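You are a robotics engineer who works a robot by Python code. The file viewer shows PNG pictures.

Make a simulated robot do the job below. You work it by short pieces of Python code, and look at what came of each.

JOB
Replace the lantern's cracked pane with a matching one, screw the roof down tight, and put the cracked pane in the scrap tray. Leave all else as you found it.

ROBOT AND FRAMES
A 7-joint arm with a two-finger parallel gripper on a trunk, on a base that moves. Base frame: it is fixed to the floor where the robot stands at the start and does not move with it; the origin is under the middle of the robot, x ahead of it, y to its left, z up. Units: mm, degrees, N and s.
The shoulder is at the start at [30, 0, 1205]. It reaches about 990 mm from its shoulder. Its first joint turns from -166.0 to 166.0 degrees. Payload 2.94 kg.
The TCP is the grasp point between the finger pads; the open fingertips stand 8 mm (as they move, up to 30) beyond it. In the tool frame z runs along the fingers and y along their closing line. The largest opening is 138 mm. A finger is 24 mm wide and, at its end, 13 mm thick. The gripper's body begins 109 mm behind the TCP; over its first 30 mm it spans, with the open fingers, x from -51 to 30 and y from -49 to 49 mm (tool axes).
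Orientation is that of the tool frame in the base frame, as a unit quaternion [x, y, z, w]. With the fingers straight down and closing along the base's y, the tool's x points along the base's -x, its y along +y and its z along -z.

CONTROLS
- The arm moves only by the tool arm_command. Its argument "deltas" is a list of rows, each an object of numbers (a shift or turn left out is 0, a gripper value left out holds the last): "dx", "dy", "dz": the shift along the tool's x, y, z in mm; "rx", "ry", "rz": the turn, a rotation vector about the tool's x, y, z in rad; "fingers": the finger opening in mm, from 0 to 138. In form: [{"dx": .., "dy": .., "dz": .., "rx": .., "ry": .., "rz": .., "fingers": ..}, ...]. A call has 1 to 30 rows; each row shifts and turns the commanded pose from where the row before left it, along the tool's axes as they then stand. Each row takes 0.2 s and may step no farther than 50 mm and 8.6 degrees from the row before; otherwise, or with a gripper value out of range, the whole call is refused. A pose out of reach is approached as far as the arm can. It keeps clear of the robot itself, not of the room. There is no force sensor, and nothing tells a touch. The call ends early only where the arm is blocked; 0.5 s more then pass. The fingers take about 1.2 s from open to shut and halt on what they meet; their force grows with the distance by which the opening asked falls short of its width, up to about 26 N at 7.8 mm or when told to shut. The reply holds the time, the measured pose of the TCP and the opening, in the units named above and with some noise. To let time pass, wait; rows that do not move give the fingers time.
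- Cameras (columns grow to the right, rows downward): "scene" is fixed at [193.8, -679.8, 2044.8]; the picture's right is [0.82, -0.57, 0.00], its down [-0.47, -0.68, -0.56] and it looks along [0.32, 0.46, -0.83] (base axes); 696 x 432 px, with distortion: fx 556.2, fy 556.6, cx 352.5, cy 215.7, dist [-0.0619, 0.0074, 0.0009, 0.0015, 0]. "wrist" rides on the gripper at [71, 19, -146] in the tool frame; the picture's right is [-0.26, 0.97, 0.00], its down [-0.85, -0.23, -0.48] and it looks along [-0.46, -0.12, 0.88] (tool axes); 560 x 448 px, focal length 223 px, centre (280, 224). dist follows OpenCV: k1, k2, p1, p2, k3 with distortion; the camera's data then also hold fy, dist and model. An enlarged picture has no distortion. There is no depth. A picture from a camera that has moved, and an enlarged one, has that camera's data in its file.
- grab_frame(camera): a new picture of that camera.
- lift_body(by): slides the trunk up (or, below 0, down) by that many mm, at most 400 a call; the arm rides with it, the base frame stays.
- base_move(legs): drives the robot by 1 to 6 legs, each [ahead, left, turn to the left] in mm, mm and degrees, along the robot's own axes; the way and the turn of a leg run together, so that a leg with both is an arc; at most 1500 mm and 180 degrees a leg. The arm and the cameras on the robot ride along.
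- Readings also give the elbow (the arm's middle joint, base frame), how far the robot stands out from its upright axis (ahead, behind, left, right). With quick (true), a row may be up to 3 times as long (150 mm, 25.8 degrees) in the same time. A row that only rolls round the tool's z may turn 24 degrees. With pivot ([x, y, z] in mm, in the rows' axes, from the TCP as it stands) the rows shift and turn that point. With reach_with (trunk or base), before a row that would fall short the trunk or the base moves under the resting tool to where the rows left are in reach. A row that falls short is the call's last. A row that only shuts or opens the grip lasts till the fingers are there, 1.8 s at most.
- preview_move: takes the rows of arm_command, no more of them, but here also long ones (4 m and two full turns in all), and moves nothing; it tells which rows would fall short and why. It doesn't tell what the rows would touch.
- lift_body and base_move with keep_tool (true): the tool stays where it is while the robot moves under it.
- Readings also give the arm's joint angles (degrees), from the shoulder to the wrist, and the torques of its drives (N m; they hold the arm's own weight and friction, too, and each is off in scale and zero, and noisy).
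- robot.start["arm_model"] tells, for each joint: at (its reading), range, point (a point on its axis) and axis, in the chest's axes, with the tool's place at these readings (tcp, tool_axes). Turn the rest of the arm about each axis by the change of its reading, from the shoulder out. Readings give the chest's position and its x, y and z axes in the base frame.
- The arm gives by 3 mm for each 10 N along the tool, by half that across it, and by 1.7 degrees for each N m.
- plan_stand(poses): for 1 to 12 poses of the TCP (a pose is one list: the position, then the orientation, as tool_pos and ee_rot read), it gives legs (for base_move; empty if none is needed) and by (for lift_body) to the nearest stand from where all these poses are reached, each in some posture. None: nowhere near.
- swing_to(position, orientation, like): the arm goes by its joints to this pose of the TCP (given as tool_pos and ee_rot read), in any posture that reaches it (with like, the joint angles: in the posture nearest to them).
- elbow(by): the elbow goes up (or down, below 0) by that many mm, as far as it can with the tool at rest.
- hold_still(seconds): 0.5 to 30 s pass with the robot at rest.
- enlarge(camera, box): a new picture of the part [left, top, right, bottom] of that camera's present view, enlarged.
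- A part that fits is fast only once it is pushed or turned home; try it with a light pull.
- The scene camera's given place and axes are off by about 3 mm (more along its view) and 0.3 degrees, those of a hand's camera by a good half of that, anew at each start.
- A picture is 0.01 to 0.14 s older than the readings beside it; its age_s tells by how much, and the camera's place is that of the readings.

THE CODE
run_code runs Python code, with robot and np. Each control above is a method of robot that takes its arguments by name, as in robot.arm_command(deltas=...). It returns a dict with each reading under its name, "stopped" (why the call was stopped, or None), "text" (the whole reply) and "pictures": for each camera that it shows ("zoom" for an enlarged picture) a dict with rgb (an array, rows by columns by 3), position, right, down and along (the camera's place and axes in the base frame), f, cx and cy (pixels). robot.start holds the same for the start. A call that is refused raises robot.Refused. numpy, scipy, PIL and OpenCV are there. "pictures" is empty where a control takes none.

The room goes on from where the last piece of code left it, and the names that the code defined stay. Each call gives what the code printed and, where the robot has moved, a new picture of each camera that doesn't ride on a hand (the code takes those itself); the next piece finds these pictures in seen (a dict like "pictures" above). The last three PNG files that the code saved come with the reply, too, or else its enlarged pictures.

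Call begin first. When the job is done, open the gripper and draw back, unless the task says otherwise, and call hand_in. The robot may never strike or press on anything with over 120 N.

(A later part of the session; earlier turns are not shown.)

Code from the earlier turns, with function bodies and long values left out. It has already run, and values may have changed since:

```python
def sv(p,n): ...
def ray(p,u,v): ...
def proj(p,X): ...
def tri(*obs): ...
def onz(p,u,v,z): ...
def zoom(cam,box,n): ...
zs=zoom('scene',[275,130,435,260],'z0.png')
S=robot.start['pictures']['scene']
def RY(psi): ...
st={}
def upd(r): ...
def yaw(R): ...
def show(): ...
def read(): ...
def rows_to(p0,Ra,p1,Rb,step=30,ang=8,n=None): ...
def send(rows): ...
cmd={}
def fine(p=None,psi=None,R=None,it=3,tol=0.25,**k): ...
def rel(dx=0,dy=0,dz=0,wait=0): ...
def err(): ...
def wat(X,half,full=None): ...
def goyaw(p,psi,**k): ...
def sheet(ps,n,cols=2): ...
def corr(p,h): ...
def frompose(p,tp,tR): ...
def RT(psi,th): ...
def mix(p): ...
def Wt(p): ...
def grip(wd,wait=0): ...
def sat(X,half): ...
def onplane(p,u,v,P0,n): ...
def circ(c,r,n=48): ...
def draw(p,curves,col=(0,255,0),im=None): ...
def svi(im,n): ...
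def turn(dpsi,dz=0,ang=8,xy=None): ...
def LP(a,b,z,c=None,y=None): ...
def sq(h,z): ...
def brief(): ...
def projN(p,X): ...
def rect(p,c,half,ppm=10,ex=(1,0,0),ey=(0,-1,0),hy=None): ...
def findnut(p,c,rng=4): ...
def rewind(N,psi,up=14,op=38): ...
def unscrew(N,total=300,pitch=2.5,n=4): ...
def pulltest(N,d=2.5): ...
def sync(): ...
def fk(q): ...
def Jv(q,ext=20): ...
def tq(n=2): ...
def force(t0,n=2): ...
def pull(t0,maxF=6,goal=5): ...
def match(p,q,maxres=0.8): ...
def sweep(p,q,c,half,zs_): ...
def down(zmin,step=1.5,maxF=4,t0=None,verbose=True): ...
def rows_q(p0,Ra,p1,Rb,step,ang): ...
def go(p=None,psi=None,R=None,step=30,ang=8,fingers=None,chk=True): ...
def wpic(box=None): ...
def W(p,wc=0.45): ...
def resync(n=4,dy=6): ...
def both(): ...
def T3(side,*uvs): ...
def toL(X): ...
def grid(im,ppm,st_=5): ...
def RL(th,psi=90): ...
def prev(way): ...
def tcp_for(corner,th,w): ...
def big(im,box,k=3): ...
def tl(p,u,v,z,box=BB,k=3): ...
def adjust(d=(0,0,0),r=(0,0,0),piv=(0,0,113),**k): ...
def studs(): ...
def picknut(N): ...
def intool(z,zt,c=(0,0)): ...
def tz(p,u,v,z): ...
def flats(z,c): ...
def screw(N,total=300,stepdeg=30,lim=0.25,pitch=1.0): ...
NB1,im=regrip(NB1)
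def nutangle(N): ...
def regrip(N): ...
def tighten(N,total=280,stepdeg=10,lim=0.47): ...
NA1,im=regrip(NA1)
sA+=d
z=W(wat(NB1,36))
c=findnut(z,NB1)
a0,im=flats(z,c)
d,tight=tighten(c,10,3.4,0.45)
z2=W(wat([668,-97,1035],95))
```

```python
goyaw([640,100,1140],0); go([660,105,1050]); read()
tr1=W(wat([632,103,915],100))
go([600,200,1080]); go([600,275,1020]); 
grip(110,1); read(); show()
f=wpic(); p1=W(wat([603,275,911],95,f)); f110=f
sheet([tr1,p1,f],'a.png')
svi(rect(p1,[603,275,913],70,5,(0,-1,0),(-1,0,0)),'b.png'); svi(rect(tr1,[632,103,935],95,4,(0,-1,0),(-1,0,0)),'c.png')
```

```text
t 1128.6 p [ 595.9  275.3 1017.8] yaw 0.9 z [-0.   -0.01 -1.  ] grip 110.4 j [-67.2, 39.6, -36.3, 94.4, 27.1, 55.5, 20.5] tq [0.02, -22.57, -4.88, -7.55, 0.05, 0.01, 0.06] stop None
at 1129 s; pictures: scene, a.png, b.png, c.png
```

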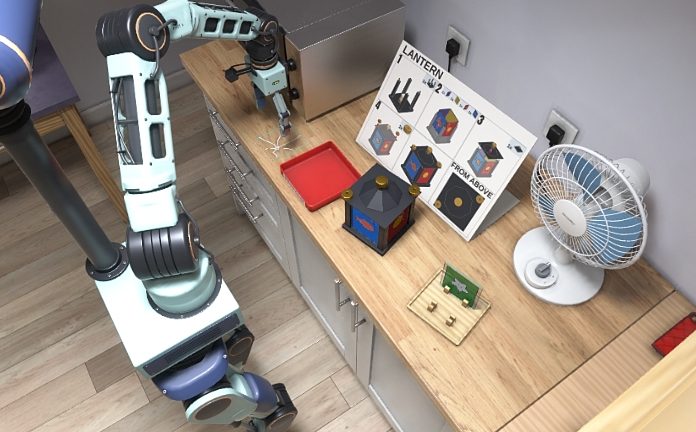

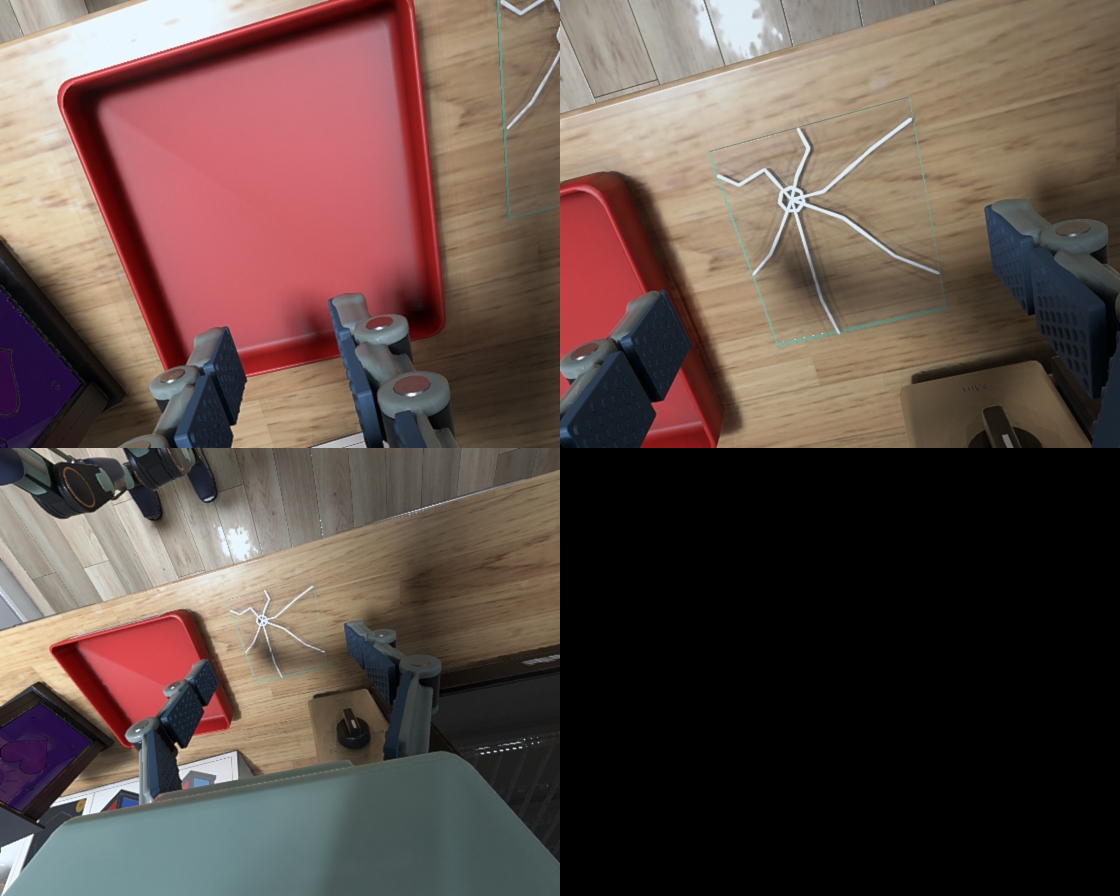

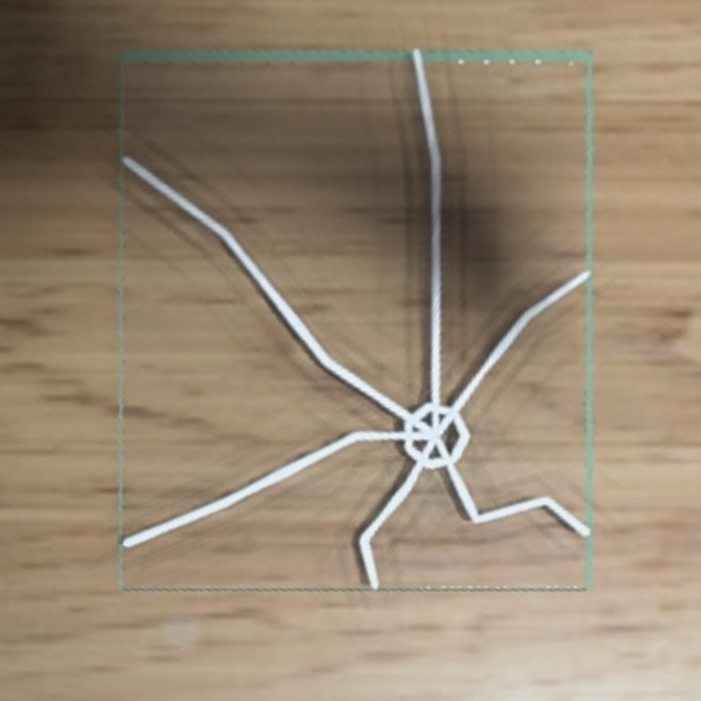

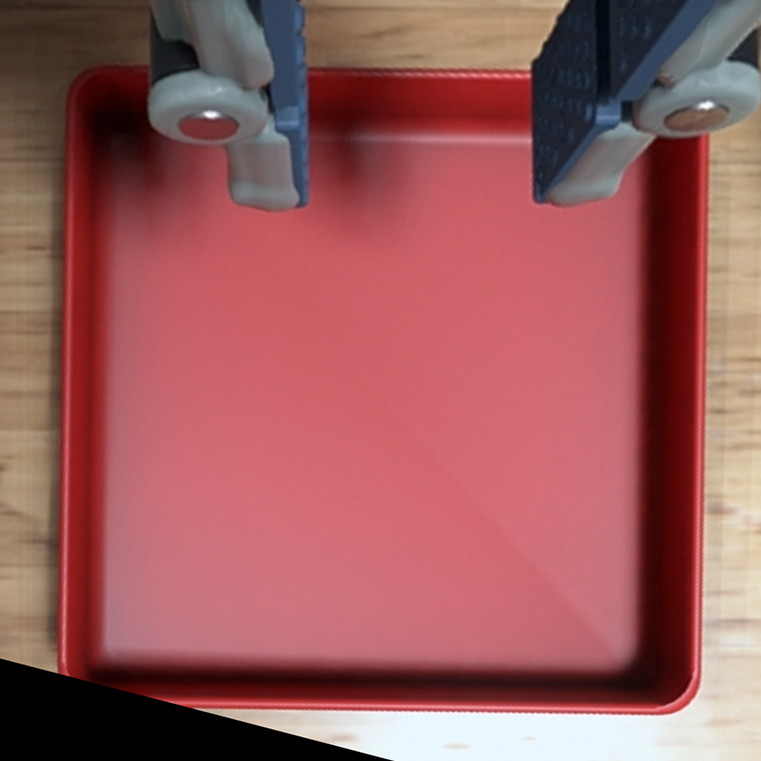

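```python
def ext(p,uvs,w):
    T=Wt(p); return [onplane(T,*uv,[0,s*w/2,0],[0,1,0]) for uv,s in uvs]
print(ext(p1,[((105,292),-1),((135,341),-1),((427,207),1),((432,266),1)],110.4))
go([600,275,1000],0); resync(6,3)
print(grip(94,1)); read()
a=wpic([180,190,240,238]); b=wpic([305,155,365,203])
print(grip(104,1)); read()
a_=wpic([180,190,240,238]); b_=wpic([305,155,365,203])
sheet([a,b,a_,b_],'a.png')
```

```text
[array([ 11.2, -55.2,  20.1]), array([-12.4, -55.2,  25.3]), array([12.8, 55.2, 16.5]), array([-9.9, 55.2, 21.6])]
resync [-3.5  -0.97 -1.69 -0.29  0.2   0.65] [0.63 0.87 0.51 0.09 0.06 0.15]
94.1
104.5
at 1138 s; pictures: scene, a.png
```

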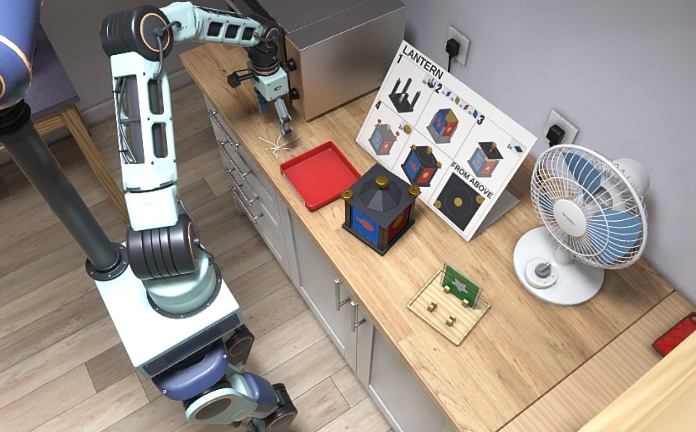

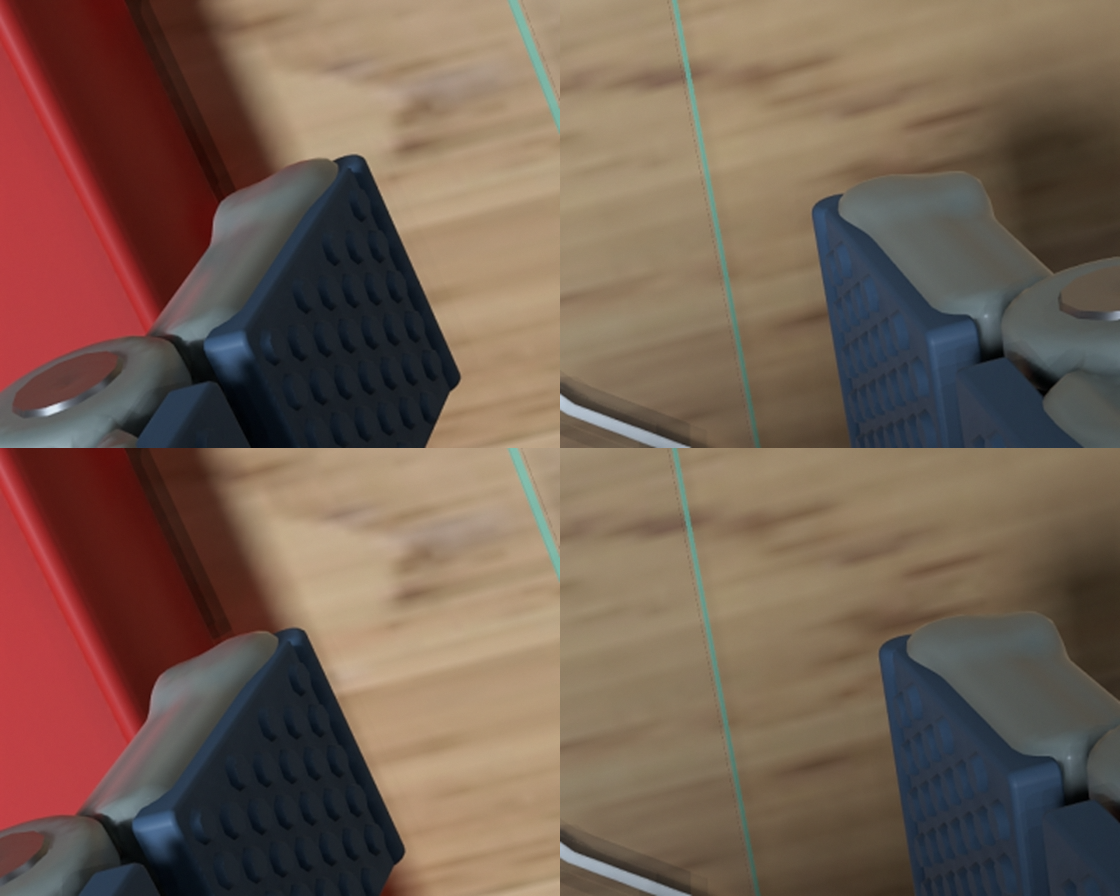

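```python
grip(108); grip(103,1)
go([608.8,273.7,960],0,step=12); go([608.8,273.7,938],step=6); read(); show(); print(err())
z=wpic([170,110,390,286]); T=Wt(z)
zt=st['p'][2]-913
im=rect(T,[0,0,zt],70,5,(0,1,0),(-1,0,0))
svi(grid(im,5,10),'a.png'); sv(z,'b.png')
```

```text
t 1142.0 p [609.9 273.9 938.4] yaw 0.1 z [ 0.  0. -1.] grip 103.1 j [-62.1, 47.4, -30.9, 94.5, 31.3, 46.9, 17.4] tq [-0.32, -24.46, -4.95, -6.53, 0.06, -0.02, 0.09] stop None
[ 1.05  0.22  0.43  0.14 -0.12  0.12]
at 1142 s; pictures: scene, a.png, b.png
```

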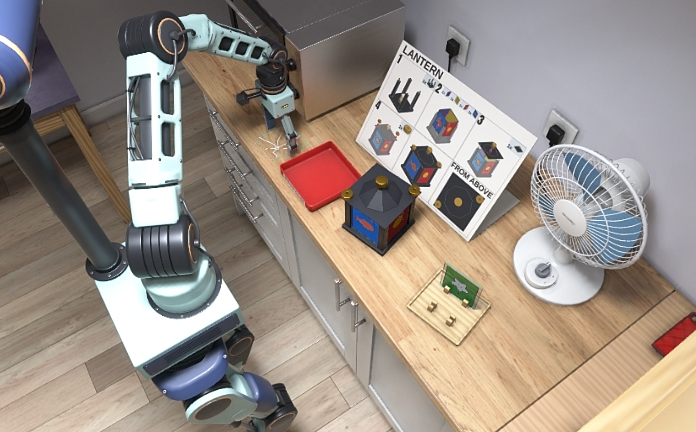

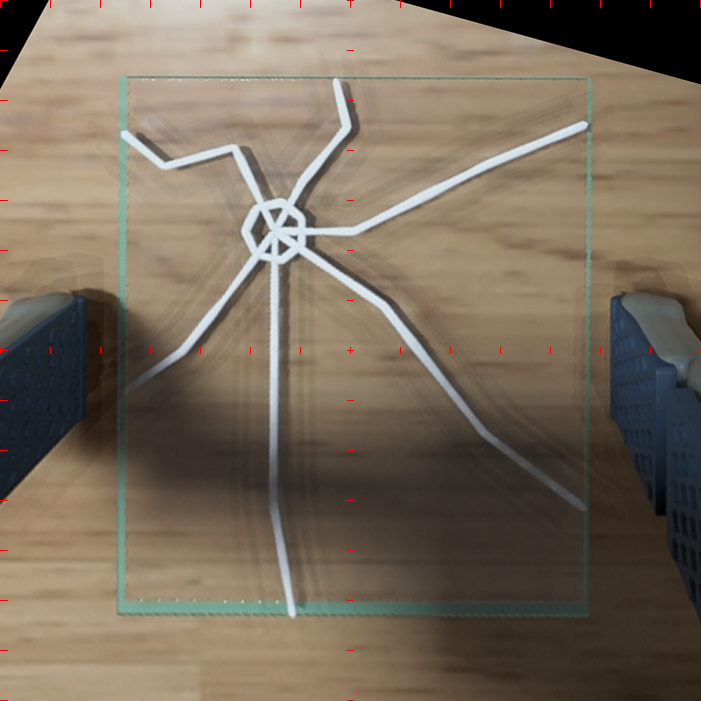

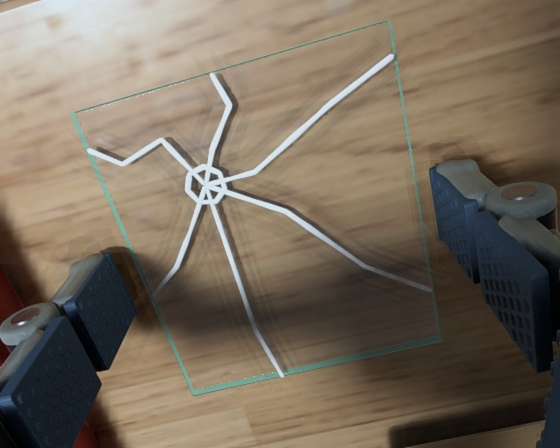

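```python
go(cmd['p']+[-0.8,0.8,-4],step=3)
t0=tq(3)
print(down(924,step=1.0,maxF=2.0,t0=t0))
go(cmd['p']+[0,0,1.8]); print(st['p'],force(t0))
print(grip(97)); print(force(t0)); print(grip(88,2)); print(force(t0)); show()
e0=wpic([170,110,390,286])
go(cmd['p']+[0,0,6],step=2); print(force(t0),st['r']['grip_width'])
e1=wpic([170,110,390,286])
sheet([e0,e1],'a.png'); sv(sat([608,273,920],40),'b.png')
```

```text
cmd 933.0 [608.3 274.2 933.2] F [-0.  -0.  -0.4]
  cmd 932.0 [608.1 273.1 931.4] F [-0.1  0.1 -0.3]
  cmd 931.0 [607.6 273.5 931.2] F [-1.4  0.4 -2.8]
True
[606.5 274.9 933.1] [ 0.2  0.1 -0.6]
97.2
[ 0.   0.3 -1.7]
95.6
[ 0.2  0.  -3.8]
t 1151.3 p [606.3 275.3 933.4] yaw 0.1 z [ 0.  0. -1.] grip 95.6 j [-63.2, 48.1, -32.0, 94.6, 32.7, 46.8, 16.7] tq [-0.3, -22.51, -4.76, -5.78, 0.03, -0.04, 0.13] stop None
[0.1 0.1 0.7] 95.6
at 1153 s; pictures: scene, a.png, b.png
```

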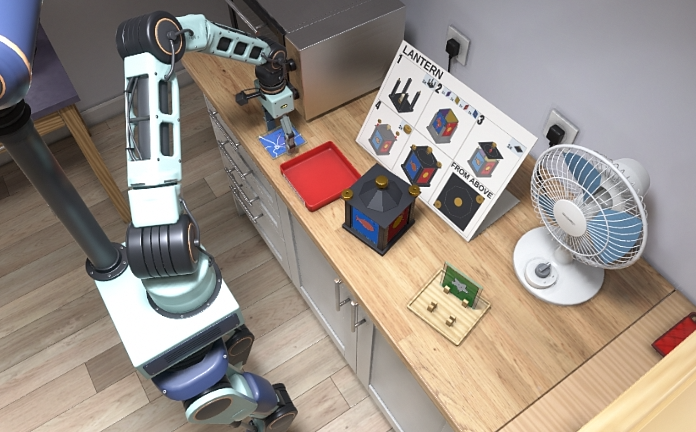

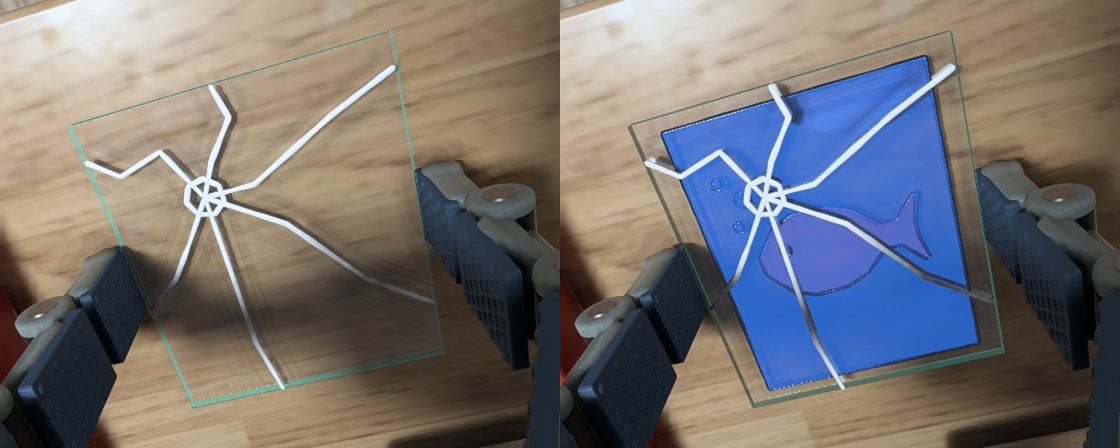

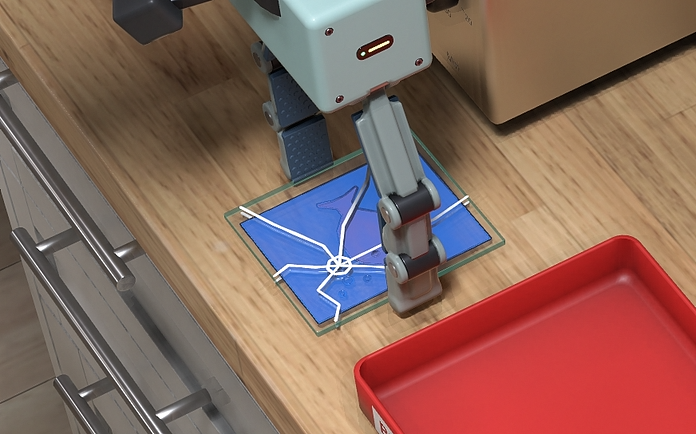

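```python
upd(robot.hold_still(seconds=3)); e2=wpic([170,110,390,286])
dd=np.abs(e2['rgb'].astype(int)-e1['rgb']).mean(); print('diff',dd,st['r']['grip_width'])
go([cmd['p'][0],cmd['p'][1],972],step=6)
go([629,102.3,972],-0.7,step=10); read(); show(); print(err())
z=W(wpic([130,80,430,320]))
svi(grid(rect(z,[629.4,102.3,936],95,3.5,(0,-1,0),(-1,0,0)),7,5),'a.png'); sv(sat([629,102,940],45),'b.png')
```

```text
diff 15.352772906037416 95.6
t 1162.0 p [628.6 103.7 973.6] yaw -0.9 z [ 0.  0. -1.] grip 95.6 j [-49.8, 35.8, -34.7, 110.5, 29.6, 42.7, -1.3] tq [0.47, -19.99, -3.95, -6.61, 0.14, -0.11, 0.01] stop None
[-0.35  1.43  1.55  0.26 -0.12 -0.22]
at 1162 s; pictures: scene, a.png, b.png
```

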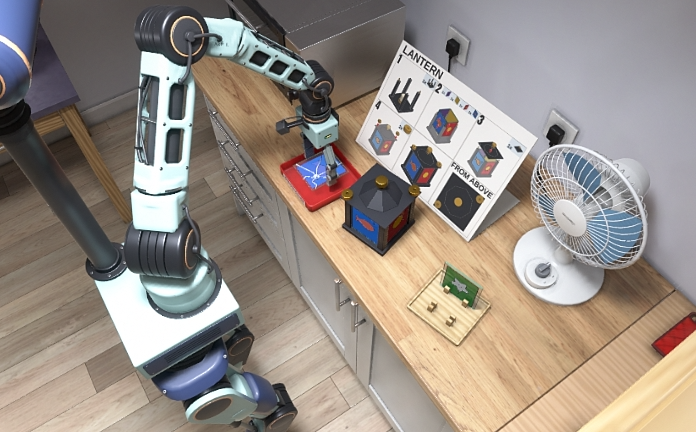

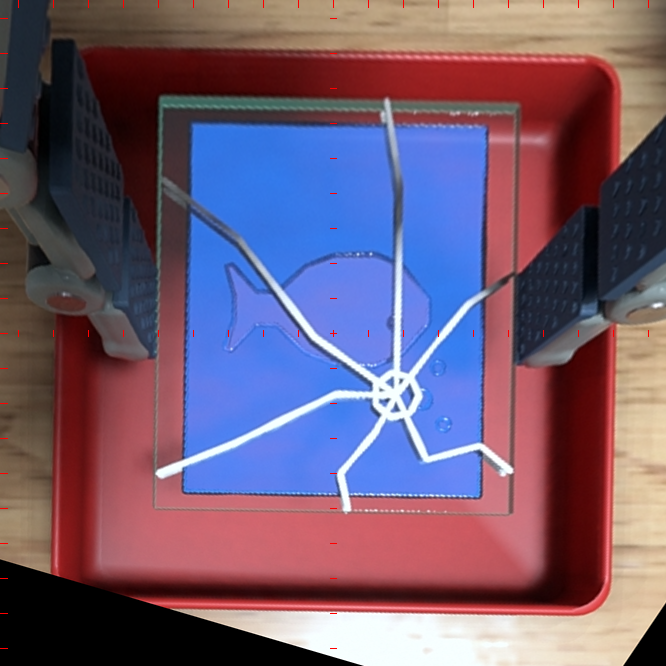

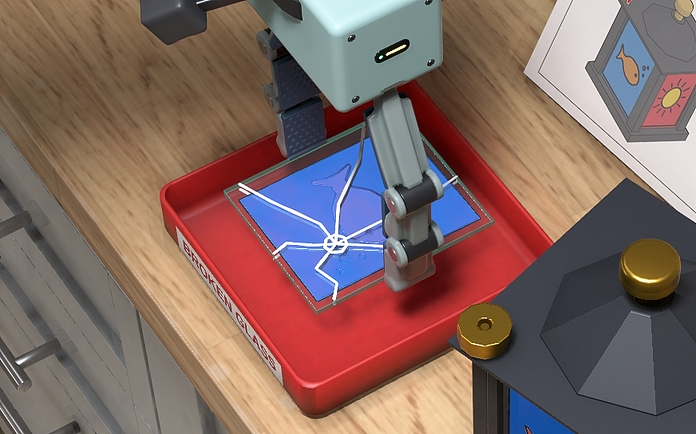

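```python
go([629,100.8,944],step=6)
print(down(928,step=1.2,maxF=2.0))
print(grip(103,2))
go(cmd['p']+[0,0,40],step=8); go(cmd['p']+[0,0,90],step=20); read()
sv(W(wat([629,102,915],85)),'a.png')
```

```text
cmd 942.8 [628.2 100.4 941.8] F [ 0.  -0.   0.1]
  cmd 941.6 [628.3 100.4 941.4] F [ 0.1 -0.1 -0.5]
  cmd 940.4 [627.7 101.9 940.6] F [-0.   0.   0.5]
  cmd 939.2 [628.2 101.7 938.3] F [-0.1  0.1  0.7]
  cmd 938.0 [627.2 100.4 937.6] F [ 0.  -0.1 -1.3]
  cmd 936.8 [627.3 100.4 937.5] F [ 0.2 -0.1 -4.4]
True
102.4
at 1175 s; pictures: scene, a.png
```

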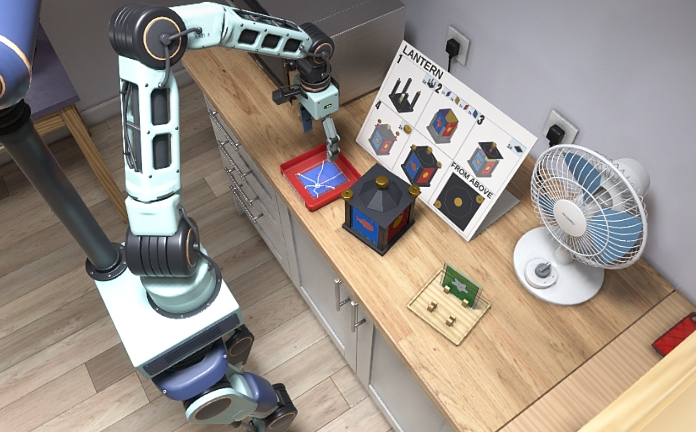

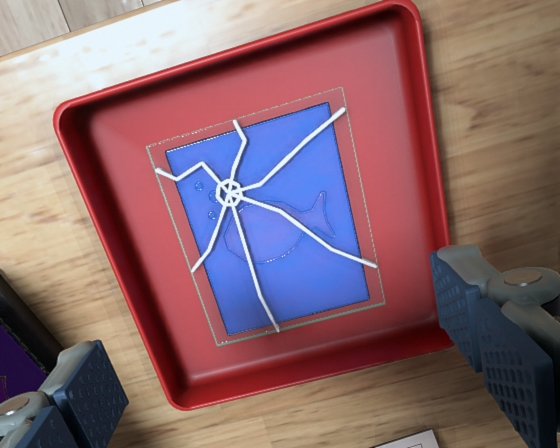

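```python
go([600,100,1200],0,fingers=138); grip(138,2)
r=upd(robot.base_move(legs=[[-170,70,0]])); show()
fin=robot.grab_frame(camera='scene')['pictures']['scene']
zf=zoom('scene',[275,130,435,260],'z0.png'); zr=zoom('scene',[325,155,435,265],'z1.png')
sheet([zf,zs],'a.png'); sv(zr,'b.png')
svi(np.clip(np.abs(fin['rgb'].astype(int)-S['rgb'])*3,0,255).astype(np.uint8),'c.png')
```

```text
t 1178.5 p [ 432.   170.2 1199. ] yaw -0.0 z [-0.  0. -1.] grip 137.9 j [-62.0, 12.6, -45.0, 100.0, 9.5, 71.4, 14.5] tq [0.03, -13.37, -2.3, -9.15, 0.0, 0.01, 0.1] stop None
at 1178 s; pictures: scene, a.png, b.png, c.png
```

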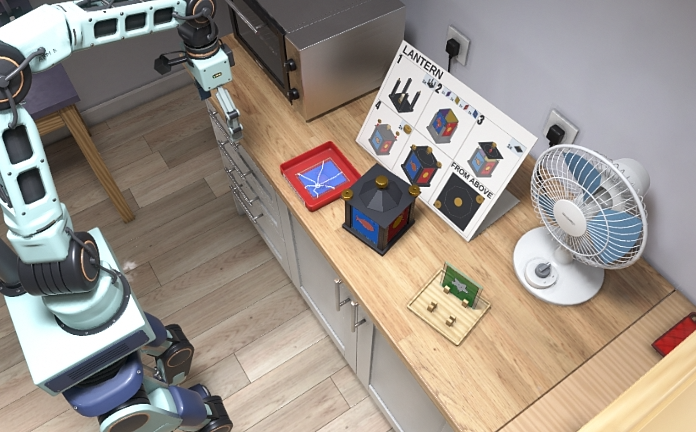

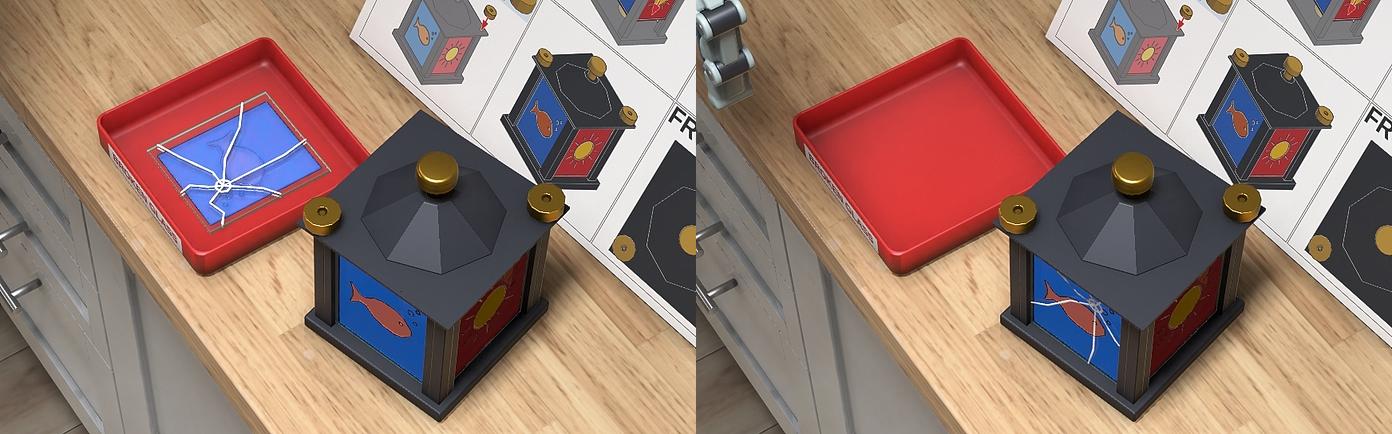

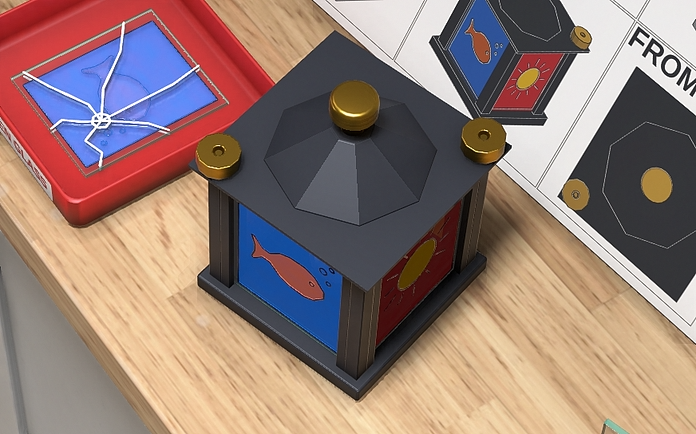

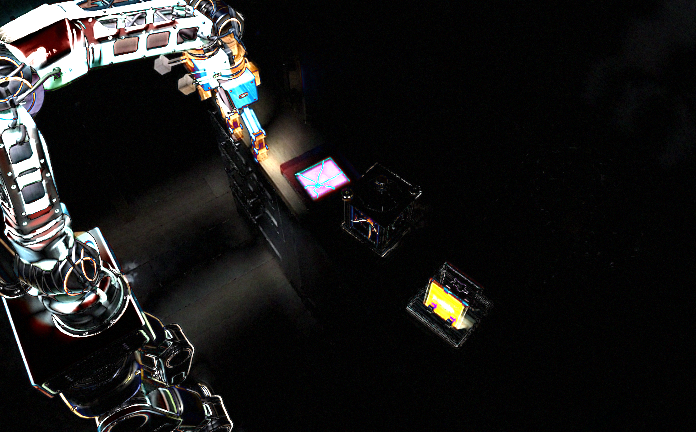

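Request:
hand_in()

```text
Handed in.
```

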